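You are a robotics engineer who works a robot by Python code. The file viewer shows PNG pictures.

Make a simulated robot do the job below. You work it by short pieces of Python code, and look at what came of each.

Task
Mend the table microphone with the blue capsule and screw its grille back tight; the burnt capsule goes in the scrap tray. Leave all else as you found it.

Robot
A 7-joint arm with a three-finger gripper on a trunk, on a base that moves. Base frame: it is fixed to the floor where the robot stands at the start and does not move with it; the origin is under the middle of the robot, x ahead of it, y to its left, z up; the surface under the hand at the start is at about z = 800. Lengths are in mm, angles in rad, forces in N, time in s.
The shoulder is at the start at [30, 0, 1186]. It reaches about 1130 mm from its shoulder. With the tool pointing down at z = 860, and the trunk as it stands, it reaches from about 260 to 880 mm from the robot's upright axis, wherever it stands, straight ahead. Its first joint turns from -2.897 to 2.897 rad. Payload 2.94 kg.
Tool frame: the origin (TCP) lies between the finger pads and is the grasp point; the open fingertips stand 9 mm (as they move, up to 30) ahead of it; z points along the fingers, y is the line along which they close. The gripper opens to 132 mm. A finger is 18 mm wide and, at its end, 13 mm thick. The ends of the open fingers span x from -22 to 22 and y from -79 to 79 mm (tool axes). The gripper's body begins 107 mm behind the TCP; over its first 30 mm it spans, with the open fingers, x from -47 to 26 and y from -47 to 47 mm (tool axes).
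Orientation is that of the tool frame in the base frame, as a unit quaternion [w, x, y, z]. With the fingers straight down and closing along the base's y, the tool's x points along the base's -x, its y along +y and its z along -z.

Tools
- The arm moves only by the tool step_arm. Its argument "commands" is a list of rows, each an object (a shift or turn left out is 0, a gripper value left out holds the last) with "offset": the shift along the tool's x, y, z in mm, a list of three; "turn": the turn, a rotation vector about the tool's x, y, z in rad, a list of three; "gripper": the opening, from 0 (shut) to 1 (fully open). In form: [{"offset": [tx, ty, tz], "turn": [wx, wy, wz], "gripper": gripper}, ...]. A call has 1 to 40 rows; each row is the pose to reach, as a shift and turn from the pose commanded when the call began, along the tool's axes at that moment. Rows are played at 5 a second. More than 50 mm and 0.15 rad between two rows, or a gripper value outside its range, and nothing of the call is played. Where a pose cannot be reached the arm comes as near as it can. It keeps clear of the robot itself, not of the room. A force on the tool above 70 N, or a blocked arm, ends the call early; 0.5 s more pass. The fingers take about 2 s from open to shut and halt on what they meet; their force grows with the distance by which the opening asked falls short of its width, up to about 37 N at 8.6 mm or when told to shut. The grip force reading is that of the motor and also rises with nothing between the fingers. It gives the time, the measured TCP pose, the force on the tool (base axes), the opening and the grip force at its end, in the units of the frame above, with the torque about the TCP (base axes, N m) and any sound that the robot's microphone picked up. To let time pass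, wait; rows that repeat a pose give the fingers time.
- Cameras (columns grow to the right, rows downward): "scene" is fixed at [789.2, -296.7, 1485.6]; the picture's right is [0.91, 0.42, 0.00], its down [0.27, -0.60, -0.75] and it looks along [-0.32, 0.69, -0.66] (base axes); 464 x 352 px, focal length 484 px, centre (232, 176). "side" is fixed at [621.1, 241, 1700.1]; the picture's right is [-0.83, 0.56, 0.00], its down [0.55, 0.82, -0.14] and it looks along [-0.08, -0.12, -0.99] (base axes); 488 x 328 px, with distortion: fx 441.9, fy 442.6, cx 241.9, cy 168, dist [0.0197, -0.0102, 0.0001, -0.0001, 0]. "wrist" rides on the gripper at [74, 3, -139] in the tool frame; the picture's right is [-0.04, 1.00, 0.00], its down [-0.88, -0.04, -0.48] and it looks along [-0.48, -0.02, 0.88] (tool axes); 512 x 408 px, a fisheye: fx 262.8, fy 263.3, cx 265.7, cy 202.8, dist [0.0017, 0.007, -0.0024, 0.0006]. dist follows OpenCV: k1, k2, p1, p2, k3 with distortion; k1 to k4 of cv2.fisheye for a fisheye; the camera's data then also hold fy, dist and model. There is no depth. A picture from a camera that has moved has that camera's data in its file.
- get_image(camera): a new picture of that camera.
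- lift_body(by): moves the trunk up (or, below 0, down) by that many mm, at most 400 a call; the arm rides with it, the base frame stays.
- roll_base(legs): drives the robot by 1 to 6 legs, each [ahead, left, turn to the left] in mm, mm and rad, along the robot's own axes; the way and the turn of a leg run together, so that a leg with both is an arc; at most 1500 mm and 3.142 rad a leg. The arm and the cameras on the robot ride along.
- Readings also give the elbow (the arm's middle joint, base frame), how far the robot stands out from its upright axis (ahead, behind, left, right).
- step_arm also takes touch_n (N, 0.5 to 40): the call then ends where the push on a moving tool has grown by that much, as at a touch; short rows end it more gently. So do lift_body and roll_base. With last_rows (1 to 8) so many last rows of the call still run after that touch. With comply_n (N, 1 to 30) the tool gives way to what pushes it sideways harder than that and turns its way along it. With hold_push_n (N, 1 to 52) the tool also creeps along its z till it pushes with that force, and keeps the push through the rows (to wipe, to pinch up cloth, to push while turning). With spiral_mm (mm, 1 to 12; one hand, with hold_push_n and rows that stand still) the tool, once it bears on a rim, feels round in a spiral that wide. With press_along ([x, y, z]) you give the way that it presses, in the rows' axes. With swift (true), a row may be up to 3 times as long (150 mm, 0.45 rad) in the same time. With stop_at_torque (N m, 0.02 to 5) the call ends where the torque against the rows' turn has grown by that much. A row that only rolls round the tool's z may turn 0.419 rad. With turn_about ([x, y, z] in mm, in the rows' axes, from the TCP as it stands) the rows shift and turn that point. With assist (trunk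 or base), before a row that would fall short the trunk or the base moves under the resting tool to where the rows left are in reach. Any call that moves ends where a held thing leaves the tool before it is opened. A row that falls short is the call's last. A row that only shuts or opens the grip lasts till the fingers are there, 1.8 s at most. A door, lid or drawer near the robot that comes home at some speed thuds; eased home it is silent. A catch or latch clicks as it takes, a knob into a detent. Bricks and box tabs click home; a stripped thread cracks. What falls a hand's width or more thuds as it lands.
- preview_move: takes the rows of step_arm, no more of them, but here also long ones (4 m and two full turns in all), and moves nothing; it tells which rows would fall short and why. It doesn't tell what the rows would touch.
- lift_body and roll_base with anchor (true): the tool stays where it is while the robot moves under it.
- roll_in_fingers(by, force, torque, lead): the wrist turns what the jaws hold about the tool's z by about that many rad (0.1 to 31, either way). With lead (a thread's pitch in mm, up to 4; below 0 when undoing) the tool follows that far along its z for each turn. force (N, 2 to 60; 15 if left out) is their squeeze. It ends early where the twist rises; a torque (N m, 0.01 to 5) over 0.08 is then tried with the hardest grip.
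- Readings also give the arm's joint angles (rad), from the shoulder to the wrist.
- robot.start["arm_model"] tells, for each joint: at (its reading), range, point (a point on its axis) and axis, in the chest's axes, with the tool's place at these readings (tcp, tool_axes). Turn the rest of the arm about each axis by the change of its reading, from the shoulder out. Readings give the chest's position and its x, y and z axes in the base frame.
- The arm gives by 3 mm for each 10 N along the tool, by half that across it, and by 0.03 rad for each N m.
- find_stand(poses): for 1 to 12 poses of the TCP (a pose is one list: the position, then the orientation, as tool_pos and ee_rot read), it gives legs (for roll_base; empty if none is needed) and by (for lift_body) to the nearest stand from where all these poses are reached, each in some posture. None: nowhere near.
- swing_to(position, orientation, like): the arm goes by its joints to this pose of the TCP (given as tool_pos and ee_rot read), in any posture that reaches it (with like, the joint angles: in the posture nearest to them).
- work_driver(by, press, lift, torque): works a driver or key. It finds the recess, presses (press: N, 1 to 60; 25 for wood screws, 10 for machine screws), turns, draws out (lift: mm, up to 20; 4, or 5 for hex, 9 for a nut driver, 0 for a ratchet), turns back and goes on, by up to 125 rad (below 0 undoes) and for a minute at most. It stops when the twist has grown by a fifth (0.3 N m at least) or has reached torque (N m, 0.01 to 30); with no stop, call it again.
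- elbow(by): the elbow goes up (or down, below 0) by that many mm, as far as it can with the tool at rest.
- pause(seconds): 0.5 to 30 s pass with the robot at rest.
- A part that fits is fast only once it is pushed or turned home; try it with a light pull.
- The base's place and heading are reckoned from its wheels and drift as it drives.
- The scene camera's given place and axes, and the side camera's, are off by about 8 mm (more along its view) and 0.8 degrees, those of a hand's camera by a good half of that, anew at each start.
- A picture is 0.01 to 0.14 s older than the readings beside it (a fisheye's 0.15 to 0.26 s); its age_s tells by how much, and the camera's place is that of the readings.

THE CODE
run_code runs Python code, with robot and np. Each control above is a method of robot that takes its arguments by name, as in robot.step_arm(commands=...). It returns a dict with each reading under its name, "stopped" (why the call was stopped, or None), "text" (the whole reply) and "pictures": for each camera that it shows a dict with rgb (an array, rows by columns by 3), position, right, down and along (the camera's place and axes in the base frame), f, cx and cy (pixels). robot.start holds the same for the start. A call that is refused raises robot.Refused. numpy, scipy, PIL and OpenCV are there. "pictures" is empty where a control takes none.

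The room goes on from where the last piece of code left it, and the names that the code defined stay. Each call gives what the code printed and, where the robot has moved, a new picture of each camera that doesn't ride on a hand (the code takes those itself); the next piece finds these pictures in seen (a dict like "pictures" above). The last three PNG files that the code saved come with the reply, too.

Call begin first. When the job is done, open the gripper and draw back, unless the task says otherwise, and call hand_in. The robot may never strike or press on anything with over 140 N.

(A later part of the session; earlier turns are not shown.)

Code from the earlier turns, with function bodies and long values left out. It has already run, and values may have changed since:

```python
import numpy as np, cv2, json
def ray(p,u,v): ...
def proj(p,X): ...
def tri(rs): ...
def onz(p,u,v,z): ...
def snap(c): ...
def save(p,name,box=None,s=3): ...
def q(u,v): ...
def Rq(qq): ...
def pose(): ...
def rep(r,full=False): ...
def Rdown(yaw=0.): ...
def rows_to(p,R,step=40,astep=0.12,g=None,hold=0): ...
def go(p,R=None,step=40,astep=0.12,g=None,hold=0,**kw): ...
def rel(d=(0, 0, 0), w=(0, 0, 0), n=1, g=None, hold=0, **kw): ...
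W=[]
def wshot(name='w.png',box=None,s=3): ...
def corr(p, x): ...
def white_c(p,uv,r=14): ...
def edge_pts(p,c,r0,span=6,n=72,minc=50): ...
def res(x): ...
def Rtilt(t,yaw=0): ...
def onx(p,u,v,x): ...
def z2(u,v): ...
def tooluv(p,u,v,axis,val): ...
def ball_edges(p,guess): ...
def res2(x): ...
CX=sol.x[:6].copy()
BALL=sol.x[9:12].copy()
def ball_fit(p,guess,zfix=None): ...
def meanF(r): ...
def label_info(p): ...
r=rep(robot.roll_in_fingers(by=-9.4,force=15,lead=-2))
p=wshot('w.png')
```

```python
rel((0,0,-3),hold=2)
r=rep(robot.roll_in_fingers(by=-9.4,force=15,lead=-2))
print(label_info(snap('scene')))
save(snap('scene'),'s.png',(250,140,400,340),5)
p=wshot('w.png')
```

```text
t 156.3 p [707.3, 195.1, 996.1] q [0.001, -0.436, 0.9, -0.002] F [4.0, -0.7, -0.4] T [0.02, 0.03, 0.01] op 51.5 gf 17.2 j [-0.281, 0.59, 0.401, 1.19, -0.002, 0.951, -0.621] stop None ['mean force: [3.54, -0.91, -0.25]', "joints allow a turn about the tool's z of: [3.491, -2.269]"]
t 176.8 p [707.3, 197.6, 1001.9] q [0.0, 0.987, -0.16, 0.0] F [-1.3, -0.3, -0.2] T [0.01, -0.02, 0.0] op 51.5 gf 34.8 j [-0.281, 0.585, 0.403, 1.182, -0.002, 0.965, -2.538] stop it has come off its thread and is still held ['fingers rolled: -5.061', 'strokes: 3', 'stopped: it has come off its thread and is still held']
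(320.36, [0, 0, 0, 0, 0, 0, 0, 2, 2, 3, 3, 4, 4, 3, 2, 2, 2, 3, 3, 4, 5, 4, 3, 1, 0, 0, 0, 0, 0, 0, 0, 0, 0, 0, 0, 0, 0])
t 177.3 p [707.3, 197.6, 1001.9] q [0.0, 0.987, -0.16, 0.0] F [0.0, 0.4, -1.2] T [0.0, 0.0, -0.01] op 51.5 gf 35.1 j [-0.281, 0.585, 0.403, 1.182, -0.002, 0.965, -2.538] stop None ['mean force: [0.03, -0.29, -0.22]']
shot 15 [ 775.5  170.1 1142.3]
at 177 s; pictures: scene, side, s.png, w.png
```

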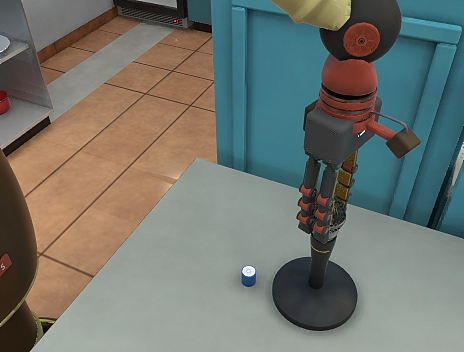

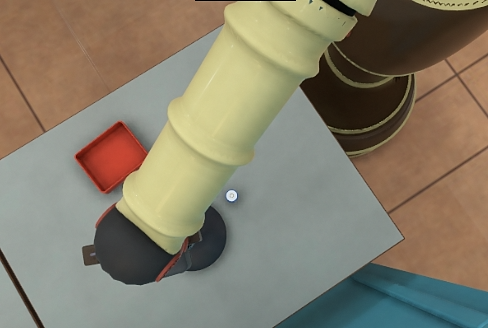

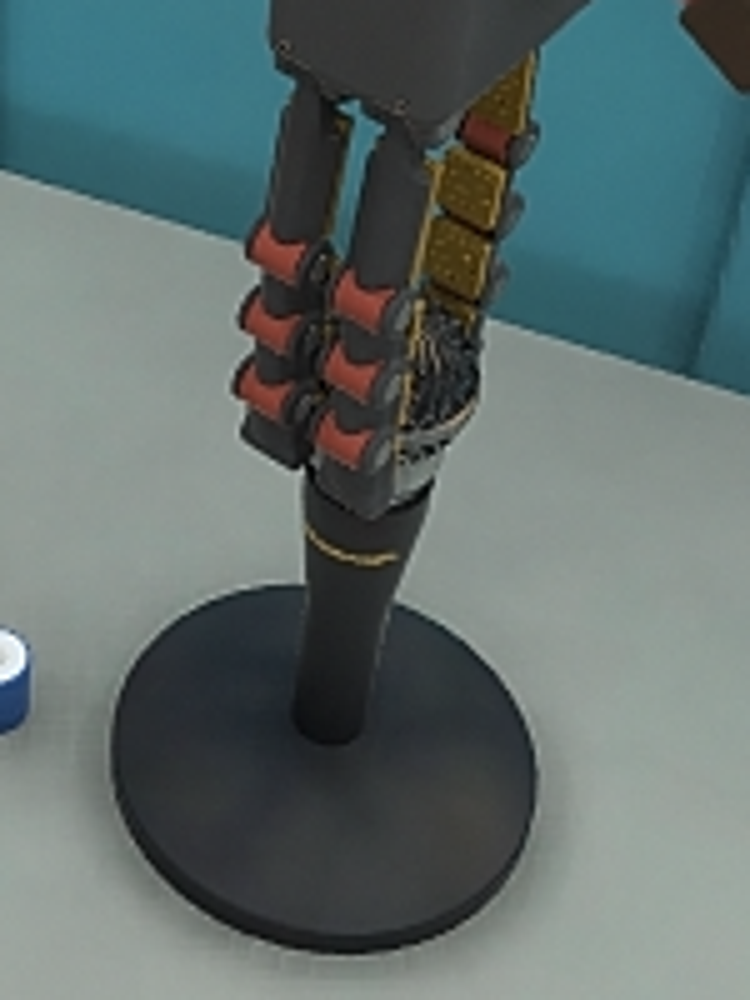

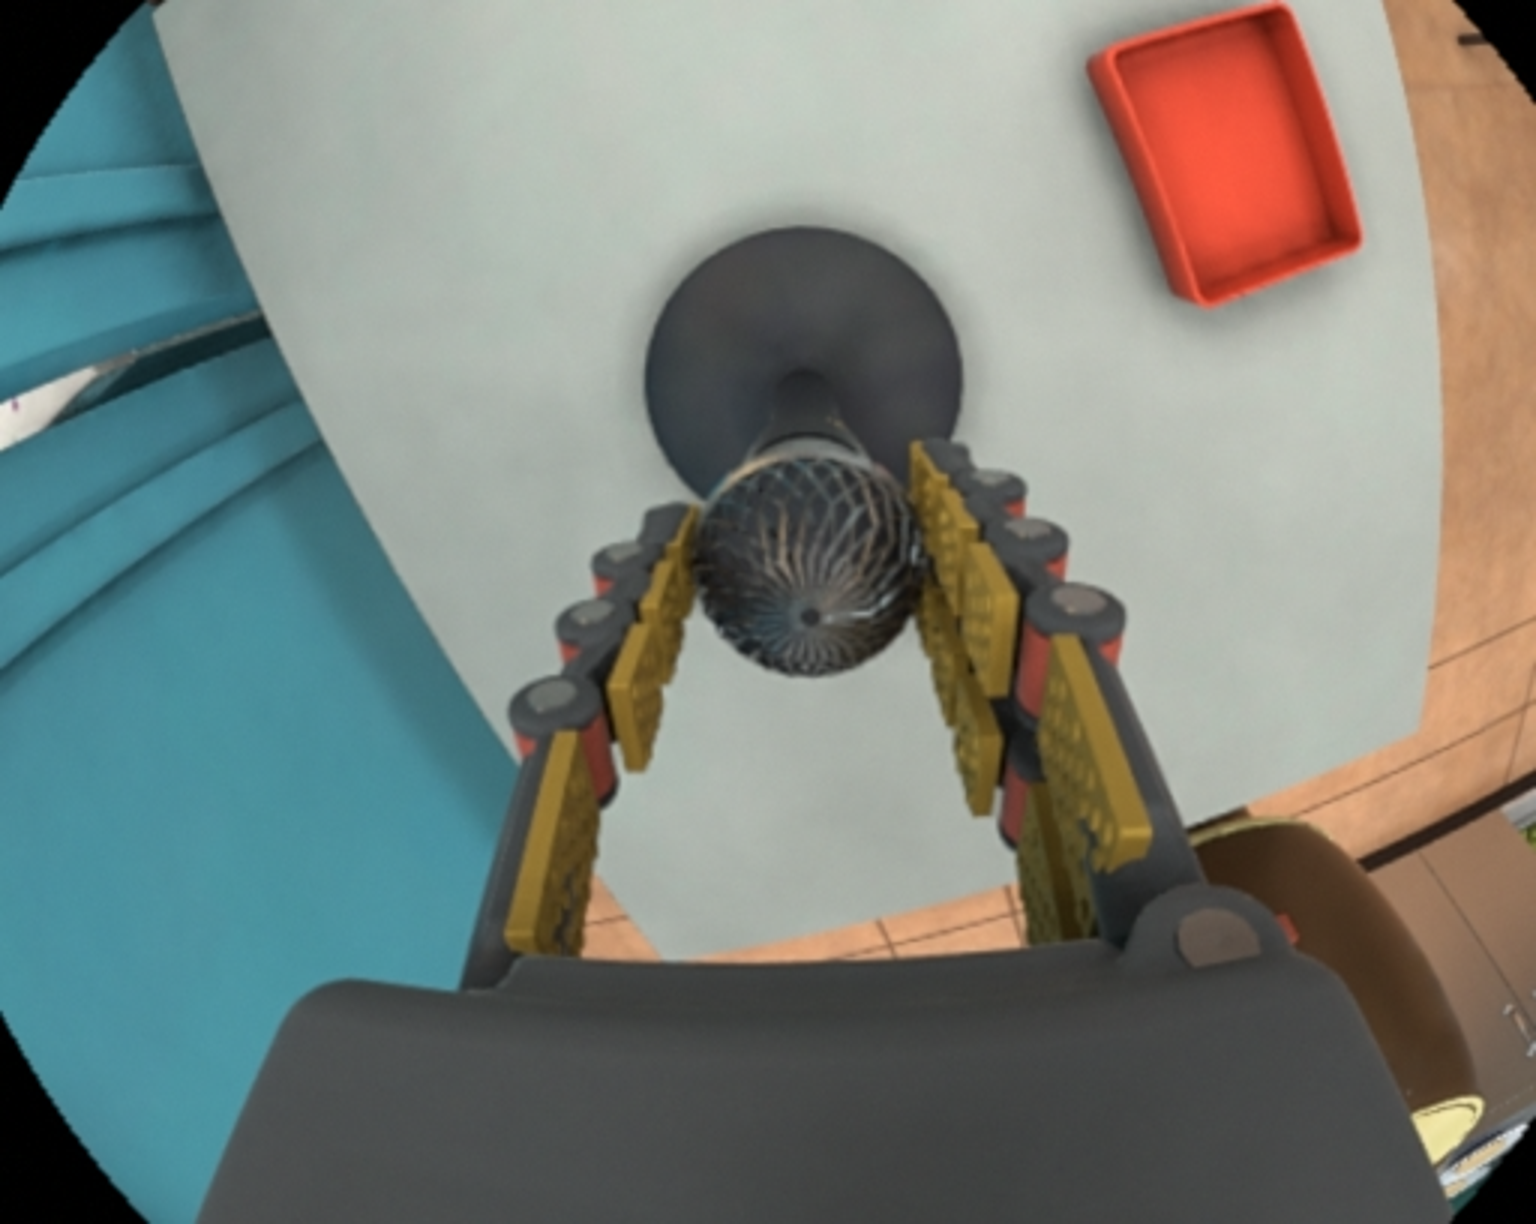

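```python
OFF=pose()
rel((0,0,15),n=8,touch_n=4)
rel((0,0,40),n=10,touch_n=4)
save(snap('scene'),'s.png',(250,140,400,340),5)
p=wshot('w.png')
```

```text
t 179.3 p [707.7, 197.0, 1017.3] q [0.0, 0.987, -0.16, 0.0] F [-0.5, -0.8, -0.6] T [0.01, -0.03, 0.0] op 51.5 gf 34.7 j [-0.281, 0.571, 0.393, 1.182, -0.002, 0.99, -2.538] stop None ["joints allow a turn about the tool's z of: [5.411, -0.349]"]
t 181.8 p [708.3, 196.9, 1056.8] q [0.0, 0.987, -0.16, 0.0] F [-0.2, 0.5, -0.3] T [0.0, -0.02, 0.02] op 51.5 gf 34.5 j [-0.283, 0.541, 0.365, 1.175, -0.002, 1.054, -2.538] stop None ["joints allow a turn about the tool's z of: [5.411, -0.349]"]
t 182.3 p [708.2, 197.1, 1056.6] q [0.0, 0.987, -0.16, 0.0] F [0.1, -0.5, -0.9] T [-0.03, 0.01, -0.01] op 51.5 gf 35.0 j [-0.283, 0.541, 0.365, 1.175, -0.002, 1.054, -2.538] stop None ['mean force: [-0.19, -0.09, -0.27]']
shot 16 [ 776.3  172.1 1196.5]
at 182 s; pictures: scene, side, s.png, w.png
```

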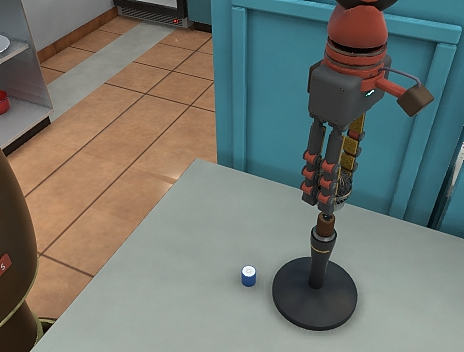

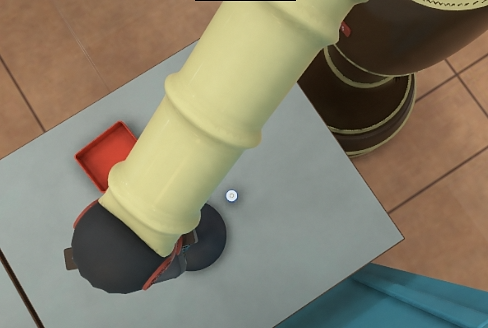

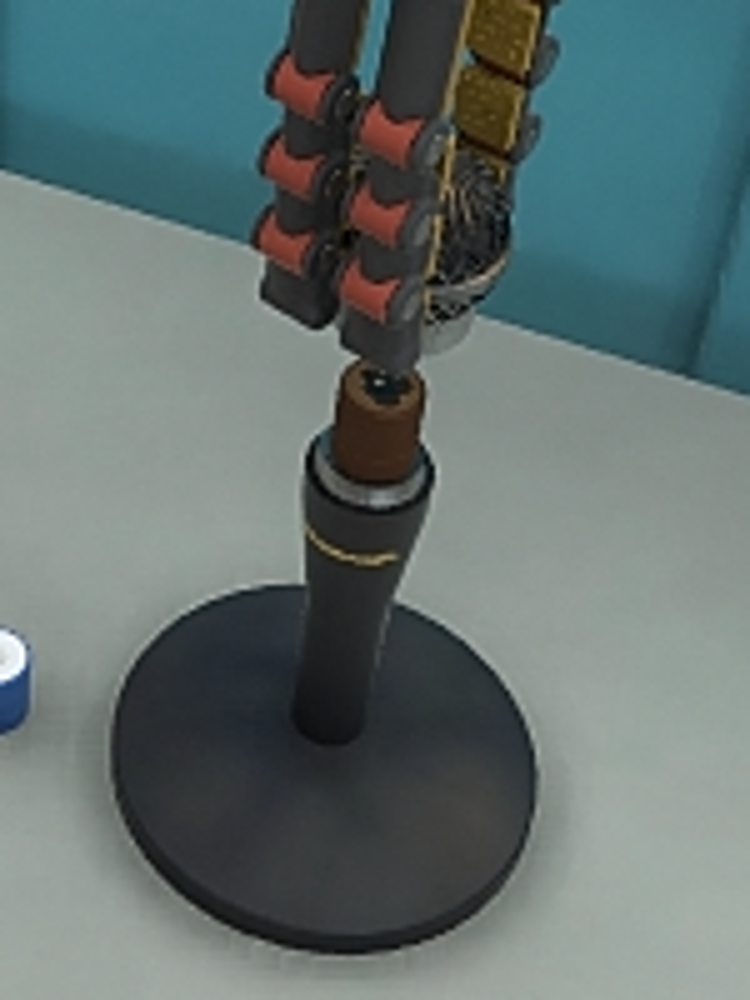

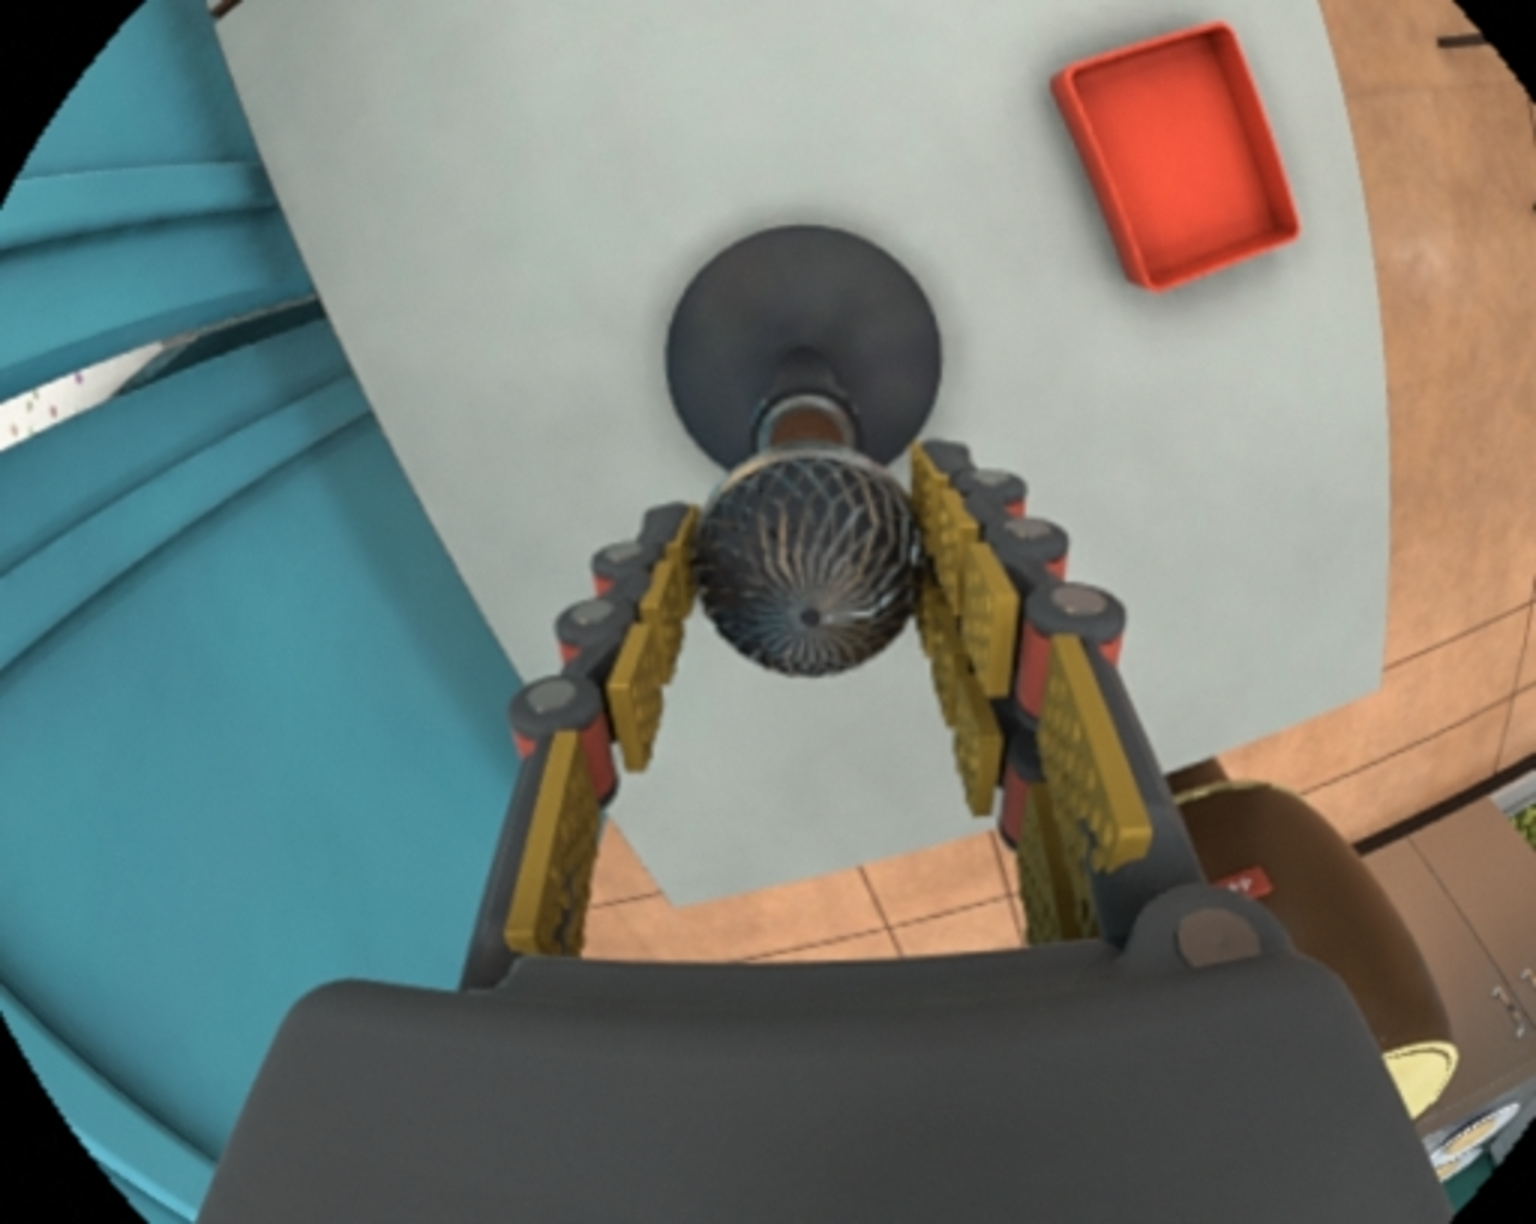

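```python
rel((0,0,20),n=1)
GR=np.array([570.,70.])
go([*GR,1070],Rdown(1.4),astep=0.12)
go([*GR,900],Rdown(0),astep=0.12)
go([*GR,858],Rdown(0),step=15,hold=2)
go([*GR,858],Rdown(0),hold=2)
rel((0,0,-22),n=24,touch_n=2.5)
p=wshot('w.png')
```

```text
t 183.0 p [708.8, 197.3, 1076.6] q [0.0, 0.987, -0.16, 0.0] F [-0.3, 0.9, -0.5] T [-0.02, 0.04, -0.03] op 51.5 gf 34.3 j [-0.283, 0.532, 0.349, 1.166, -0.002, 1.089, -2.538] stop None ["joints allow a turn about the tool's z of: [5.411, -0.349]"]
t 186.0 p [569.5, 70.8, 1072.2] q [-0.001, -0.644, 0.765, -0.001] F [0.0, 0.5, -0.8] T [-0.02, 0.04, 0.02] op 51.5 gf 34.2 j [-0.129, 0.124, 0.513, 1.632, -0.003, 0.867, -1.271] stop None ["joints allow a turn about the tool's z of: [4.189, -1.745]"]
t 188.8 p [569.3, 69.9, 899.2] q [0.002, -0.001, 1.0, 0.002] F [-0.4, 0.7, -0.1] T [-0.04, -0.04, -0.01] op 51.5 gf 34.1 j [-0.124, 0.33, 0.661, 1.592, 0.007, 0.55, 0.119] stop None ["joints allow a turn about the tool's z of: [2.793, -3.142]"]
t 190.7 p [570.3, 68.5, 857.0] q [-0.001, -0.001, 1.0, 0.001] F [-0.1, 0.0, -1.3] T [0.03, 0.02, -0.03] op 51.5 gf 34.6 j [-0.124, 0.405, 0.688, 1.553, 0.007, 0.492, 0.119] stop None ['mean force: [0.07, 0.05, -0.56]', "joints allow a turn about the tool's z of: [2.793, -3.142]"]
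t 191.4 p [572.3, 70.4, 857.7] q [-0.001, -0.001, 1.0, 0.001] F [-0.5, -0.4, -0.8] T [0.01, 0.0, 0.02] op 51.5 gf 34.8 j [-0.129, 0.403, 0.686, 1.552, 0.005, 0.496, 0.122] stop None ['mean force: [0.06, 0.13, -0.9]', "joints allow a turn about the tool's z of: [2.793, -3.142]"]
t 195.7 p [571.2, 70.4, 841.1] q [0.0, 0.001, 1.0, -0.002] F [-0.9, -1.4, -0.3] T [0.02, 0.01, -0.01] op 51.5 gf 35.2 j [-0.129, 0.429, 0.696, 1.539, -0.005, 0.471, 0.14] stop stopped in row 19: the force on the tool changed by as much as was asked; the commanded pose now lies on the row's line, as far along as the tool got ["joints allow a turn about the tool's z of: [2.793, -3.142]", "stopped in row 19: the force on the tool changed by as much as was asked; the commanded pose now lies on the row's line, as far along as the tool got"]
t 196.2 p [571.2, 70.4, 841.1] q [0.0, 0.001, 1.0, -0.002] F [0.0, -0.5, -0.7] T [0.0, 0.0, -0.01] op 51.5 gf 35.1 j [-0.129, 0.429, 0.696, 1.539, -0.005, 0.471, 0.14] stop None ['mean force: [-0.15, -0.11, -0.75]']
shot 17 [496.   75.6 980.2]
at 196 s; pictures: scene, side, w.png
```

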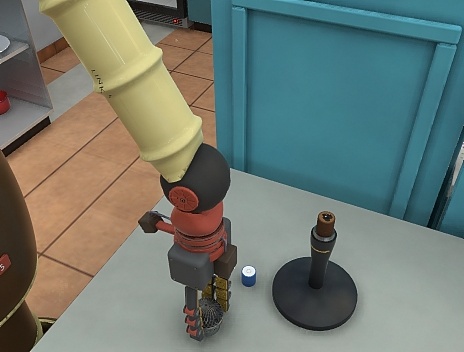

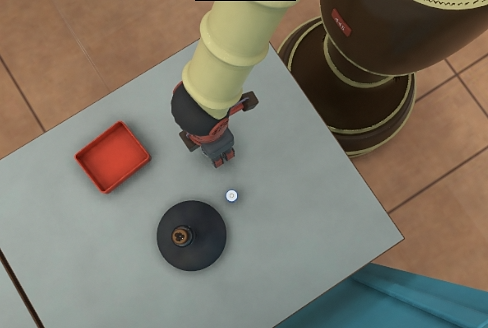

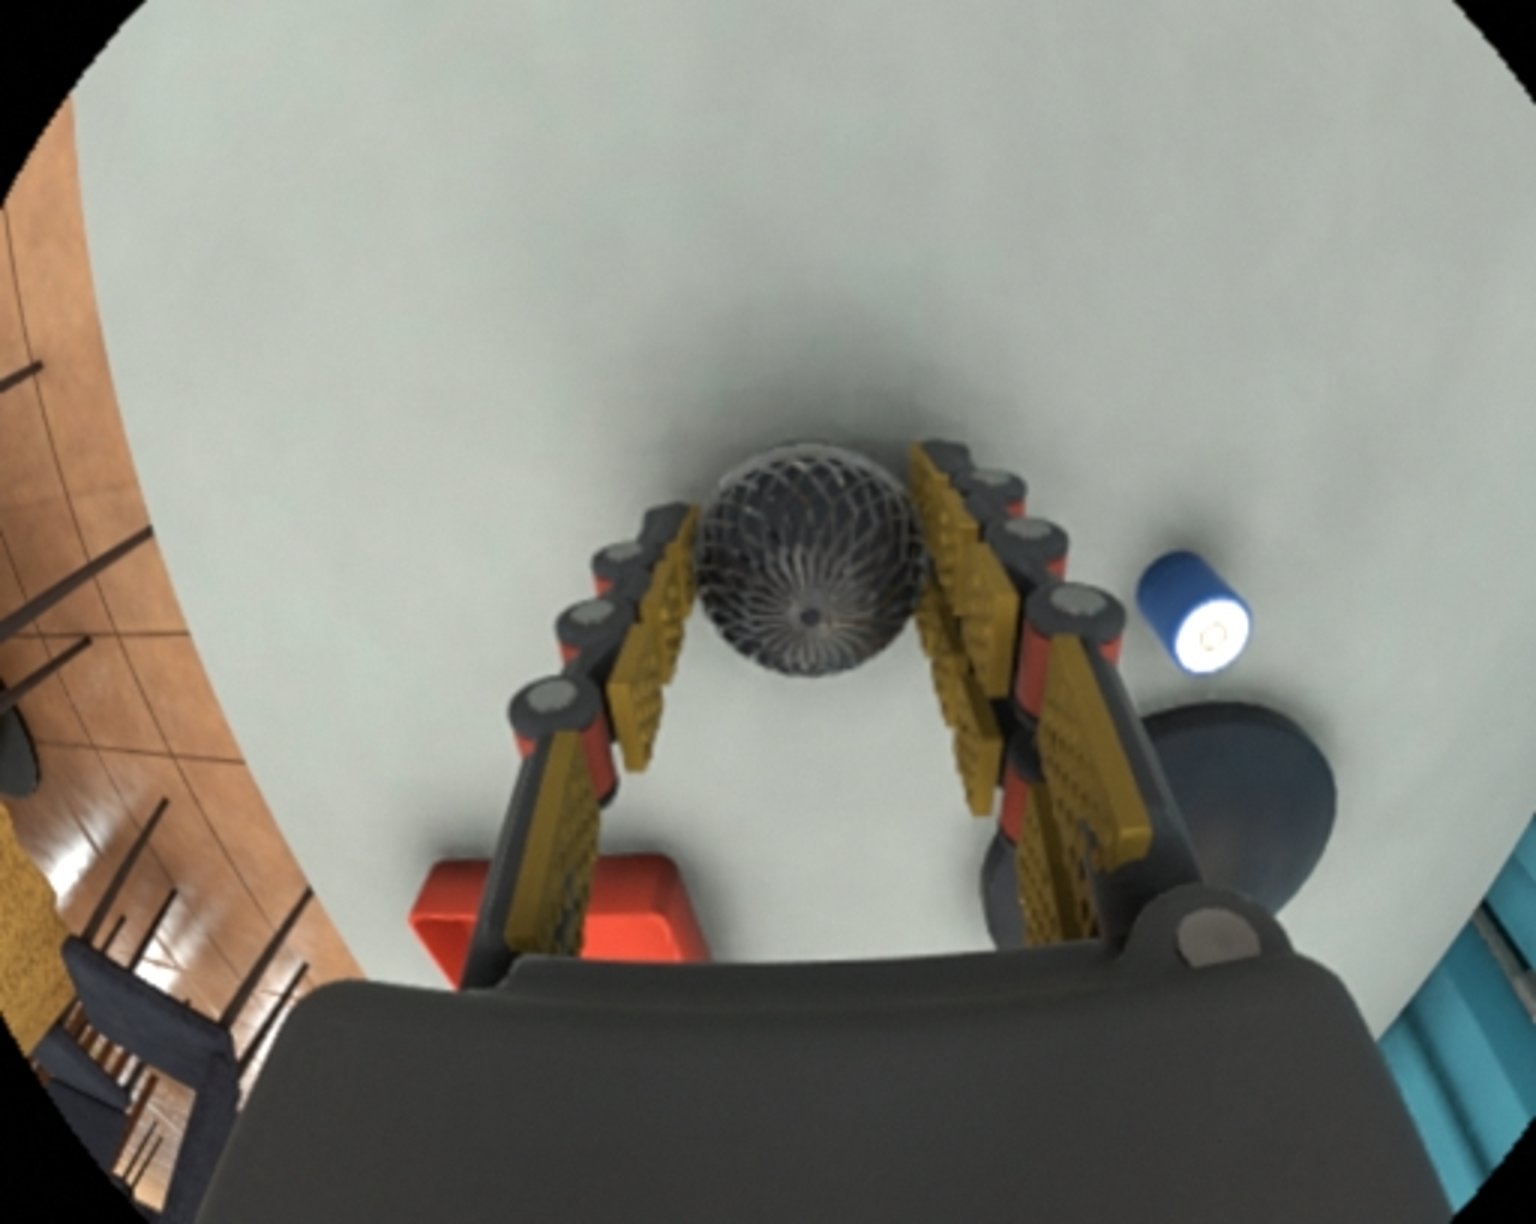

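```python
rel((0,0,-0.7),hold=2)
GRP=pose()
rel(g=56/132,hold=2)
rel(g=74/132,hold=1)
p=wshot('w0.png')
rel((0,0,70),n=4)
go([590,150,1040],Rdown(0),g=1.0)
go([630,197,1010],Rtilt(0.9))
go([665,197,960],Rtilt(0.9))
p=wshot('w.png'); save(p,'w2.png',(200,130,340,270),8)
```

```text
t 196.9 p [571.3, 70.5, 841.1] q [0.0, 0.001, 1.0, -0.002] F [-0.2, -1.2, 2.0] T [0.0, 0.01, 0.0] op 51.5 gf 35.2 j [-0.131, 0.431, 0.695, 1.538, -0.005, 0.473, 0.14] stop None ['mean force: [-0.45, -1.03, 1.5]', "joints allow a turn about the tool's z of: [2.793, -3.142]"]
t 198.1 p [571.2, 71.0, 840.2] q [-0.001, 0.001, 1.0, -0.003] F [-0.9, -0.5, -0.5] T [-0.01, -0.01, -0.01] op 56.0 gf 0.0 j [-0.131, 0.433, 0.695, 1.536, -0.007, 0.473, 0.141] stop None ['mean force: [-0.06, -0.36, 0.5]', "joints allow a turn about the tool's z of: [2.793, -3.142]"]
t 199.3 p [571.7, 70.5, 840.5] q [-0.001, 0.001, 1.0, -0.003] F [0.1, 0.0, 0.4] T [0.02, 0.01, 0.03] op 74.3 gf 0.1 j [-0.131, 0.433, 0.695, 1.536, -0.009, 0.476, 0.143] stop None ['mean force: [-0.1, -0.25, 0.38]', "joints allow a turn about the tool's z of: [2.793, -3.142]"]
t 199.8 p [571.7, 70.5, 840.5] q [-0.001, 0.001, 1.0, -0.003] F [0.7, -0.4, -0.2] T [0.0, -0.01, 0.0] op 74.3 gf 0.2 j [-0.131, 0.433, 0.695, 1.536, -0.009, 0.476, 0.143] stop None ['mean force: [0.18, 0.2, 0.11]']
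shot 18 [497.6  75.9 981.6]
t 201.1 p [569.7, 72.7, 911.5] q [-0.001, 0.001, 1.0, -0.003] F [-0.2, -0.2, 0.1] T [-0.02, 0.02, -0.01] op 74.3 gf 0.0 j [-0.131, 0.319, 0.649, 1.592, -0.007, 0.581, 0.141] stop None ["joints allow a turn about the tool's z of: [2.793, -3.142]"]
t 203.0 p [588.2, 150.1, 1038.7] q [0.0, 0.002, 1.0, 0.002] F [-0.3, 0.2, 0.2] T [0.02, 0.01, 0.0] op 131.5 gf 0.1 j [-0.258, 0.229, 0.518, 1.546, 0.005, 0.841, 0.258] stop None ["joints allow a turn about the tool's z of: [2.618, -3.142]"]
t 205.3 p [632.5, 195.6, 1009.3] q [0.437, -0.003, 0.9, 0.0] F [1.0, 0.1, -0.7] T [0.0, 0.0, 0.01] op 131.5 gf 0.1 j [-0.459, -0.473, 1.552, 1.29, -1.778, 0.363, 2.086] stop None ["joints allow a turn about the tool's z of: [0.873, -5.76]"]
t 207.0 p [664.0, 196.0, 962.8] q [0.433, 0.003, 0.901, 0.0] F [0.0, 0.7, 0.4] T [0.01, -0.02, 0.01] op 131.5 gf 0.0 j [-0.431, -0.257, 1.532, 1.175, -2.004, 0.37, 2.318] stop None ["joints allow a turn about the tool's z of: [0.873, -5.76]"]
t 207.5 p [663.9, 196.1, 962.4] q [0.433, 0.004, 0.901, 0.0] F [-0.1, 0.2, 0.5] T [0.0, -0.02, 0.0] op 131.5 gf 0.0 j [-0.431, -0.257, 1.536, 1.173, -2.007, 0.37, 2.321] stop None ['mean force: [0.41, -0.13, 0.32]']
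shot 19 [509.7 199.  991.5]
at 207 s; pictures: scene, side, w0.png, w.png, w2.png
```

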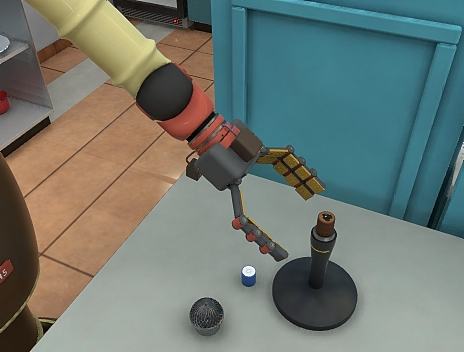

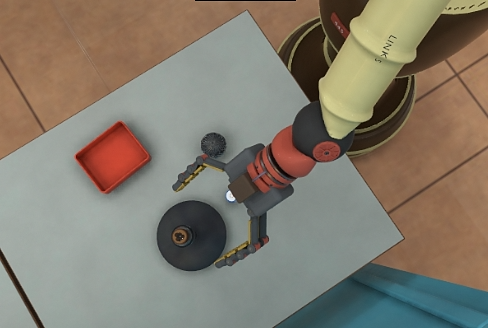

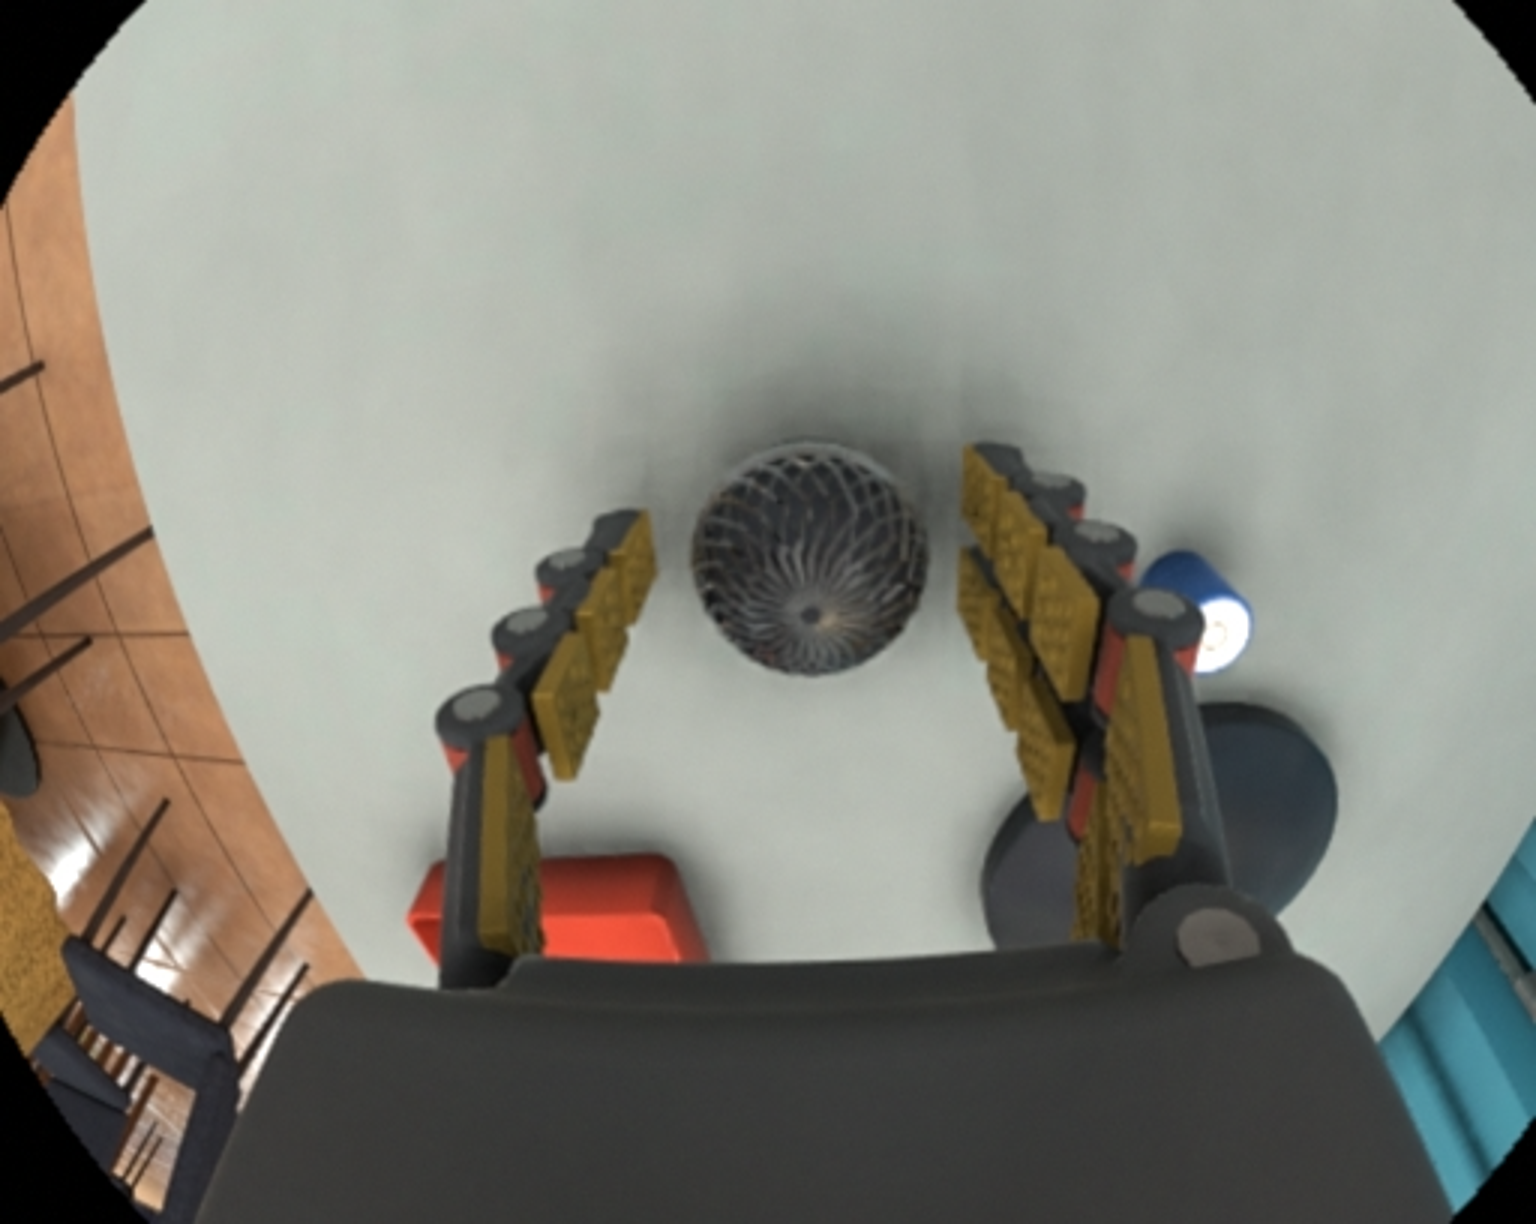

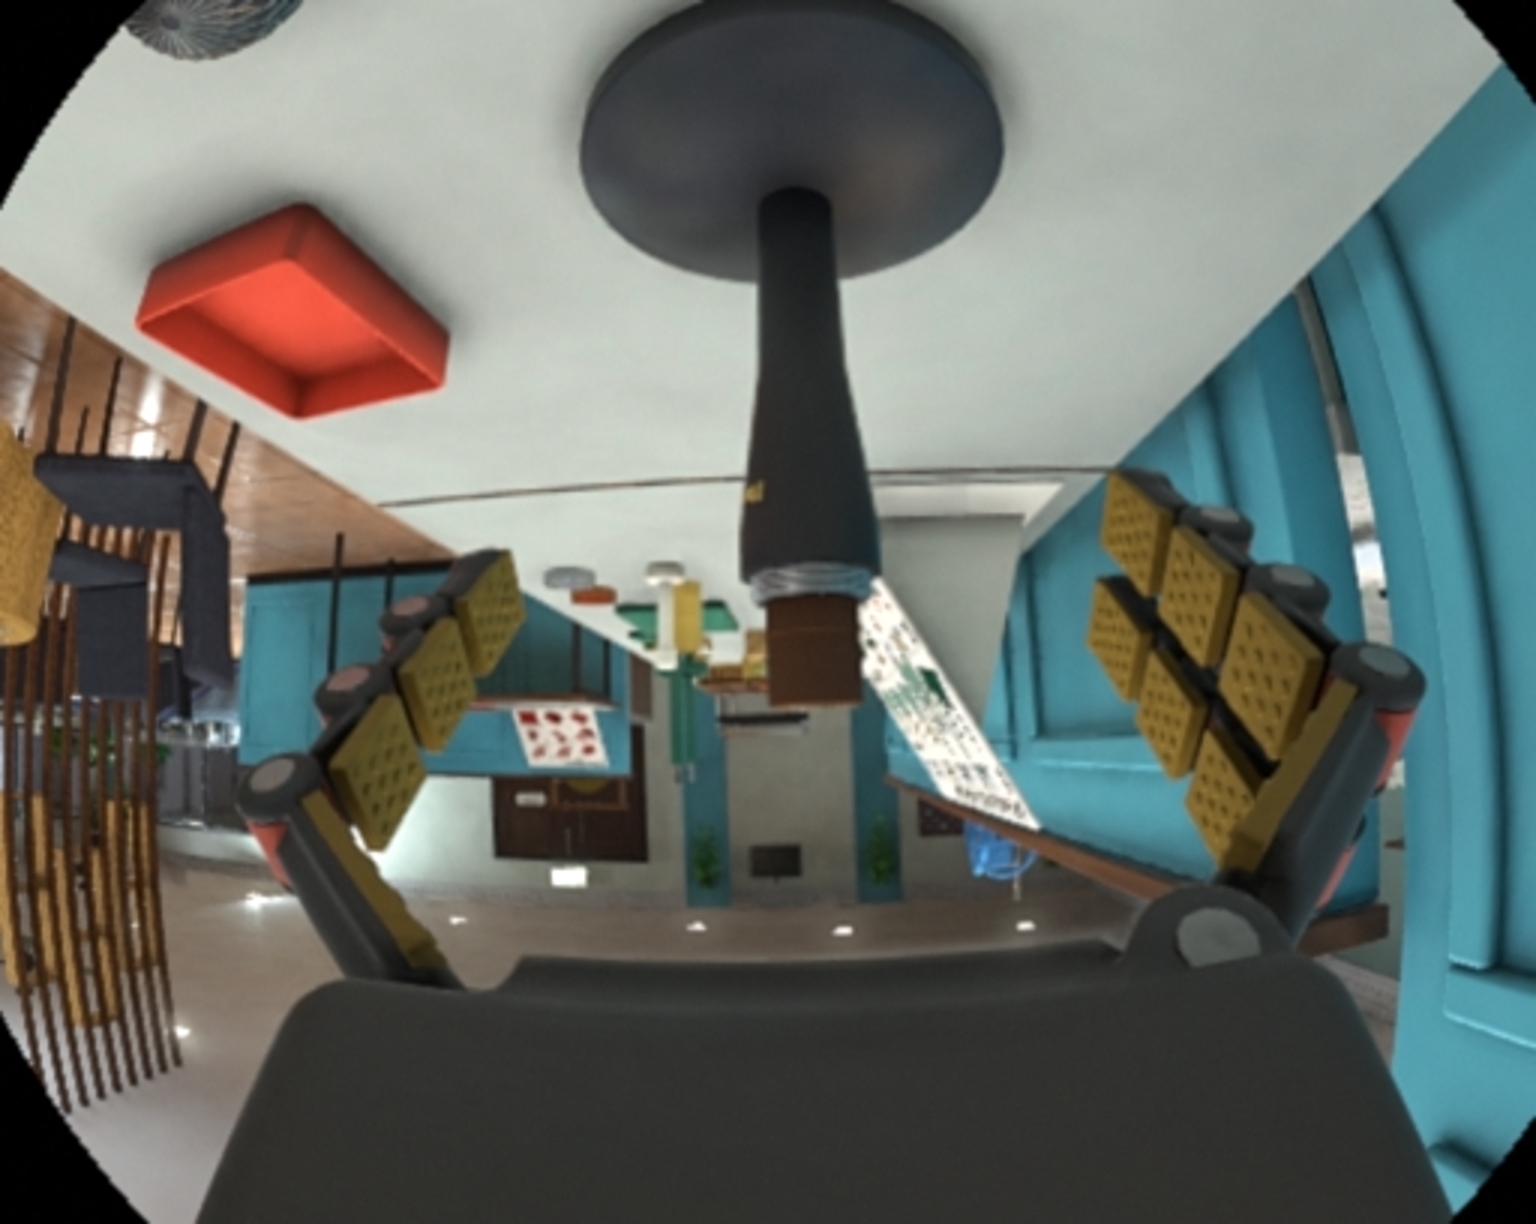

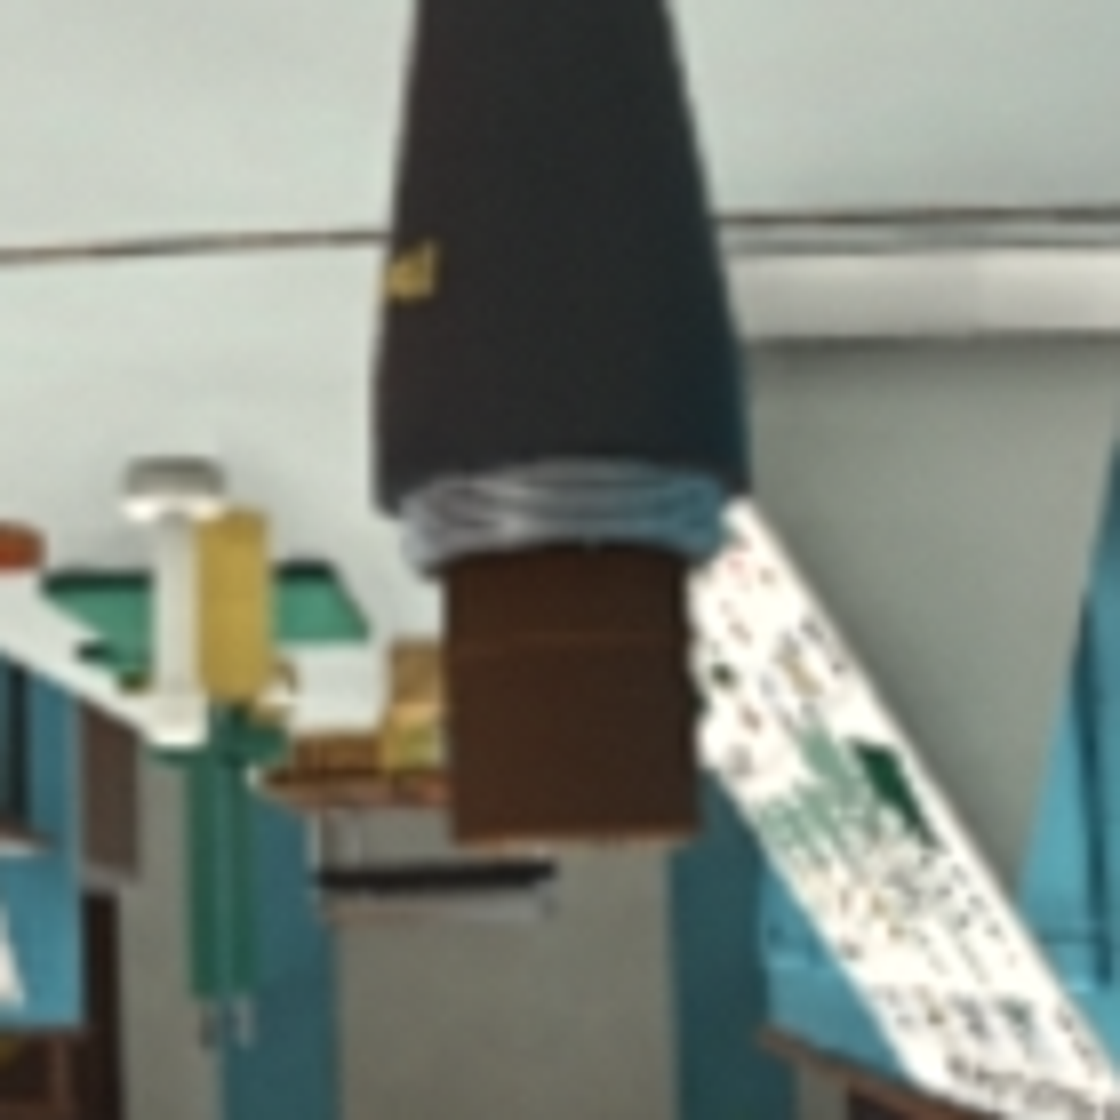

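```python
pc=corr(W[19],CX)
def z3(u,v): return (200+(u+.5)/8-.5,130+(v+.5)/8-.5)
for n,uv,x in [('shoulder',(565,460),707-16),('neck top',(565,545),707-15),('line',(565,638),707-12),('cap top',(575,835),707-12),('cap top back',(575,845),707+12),('l',(445,700),707),('r',(693,700),707),('nl',(402,530),707),('nr',(724,520),707)]:
    print(n,np.round(onx(pc,*z3(*uv),x),1))
go([630,197,1030],Rtilt(0.9))
go([680,197,1050],Rdown(0),g=50/132)
go([730,197,1030],Rdown(0),hold=2)
p=wshot('w.png'); save(p,'w2.png',(215,80,325,200),9)
save(snap('scene'),'s.png',(180,180,380,345),5)
```

```text
shoulder [691.  195.9 949. ]
neck top [692.  195.6 956.6]
line [695.  195.2 964.6]
cap top [695.  195.3 982.5]
cap top back [719.  195.1 982.2]
l [707.  183.3 968.3]
r [707.  207.1 969.4]
nl [707.  179.6 951.5]
nr [707.  211.  951.9]
t 209.1 p [628.2, 195.1, 1028.5] q [0.434, -0.002, 0.901, -0.002] F [-1.1, 0.7, 0.5] T [0.0, -0.01, 0.04] op 131.5 gf 0.0 j [-0.466, -0.4, 1.419, 1.395, -1.876, 0.379, 2.196] stop None ["joints allow a turn about the tool's z of: [1.047, -5.76]"]
t 211.8 p [683.5, 198.8, 1049.3] q [0.003, -0.001, 1.0, 0.0] F [0.1, -0.9, 0.0] T [-0.02, 0.0, 0.01] op 51.0 gf 0.2 j [-0.295, 0.55, 0.264, 1.351, 0.0, 0.967, 0.291] stop None ["joints allow a turn about the tool's z of: [2.618, -3.316]"]
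t 213.7 p [728.2, 198.0, 1031.4] q [-0.002, -0.002, 1.0, -0.001] F [0.5, -0.4, 0.2] T [0.04, -0.01, -0.02] op 51.0 gf 0.0 j [-0.274, 0.681, 0.227, 1.208, 0.0, 1.021, 0.272] stop None ['mean force: [0.09, 0.09, -0.02]', "joints allow a turn about the tool's z of: [2.618, -3.142]"]
t 214.2 p [728.1, 198.0, 1031.3] q [-0.002, -0.002, 1.0, -0.001] F [0.3, -1.2, -0.5] T [0.02, -0.01, 0.02] op 51.0 gf 0.1 j [-0.274, 0.682, 0.227, 1.208, 0.0, 1.021, 0.272] stop None ['mean force: [-0.29, -0.1, 0.01]']
shot 20 [ 655.   200.9 1172.5]
at 214 s; pictures: scene, side, w.png, w2.png, s.png
```

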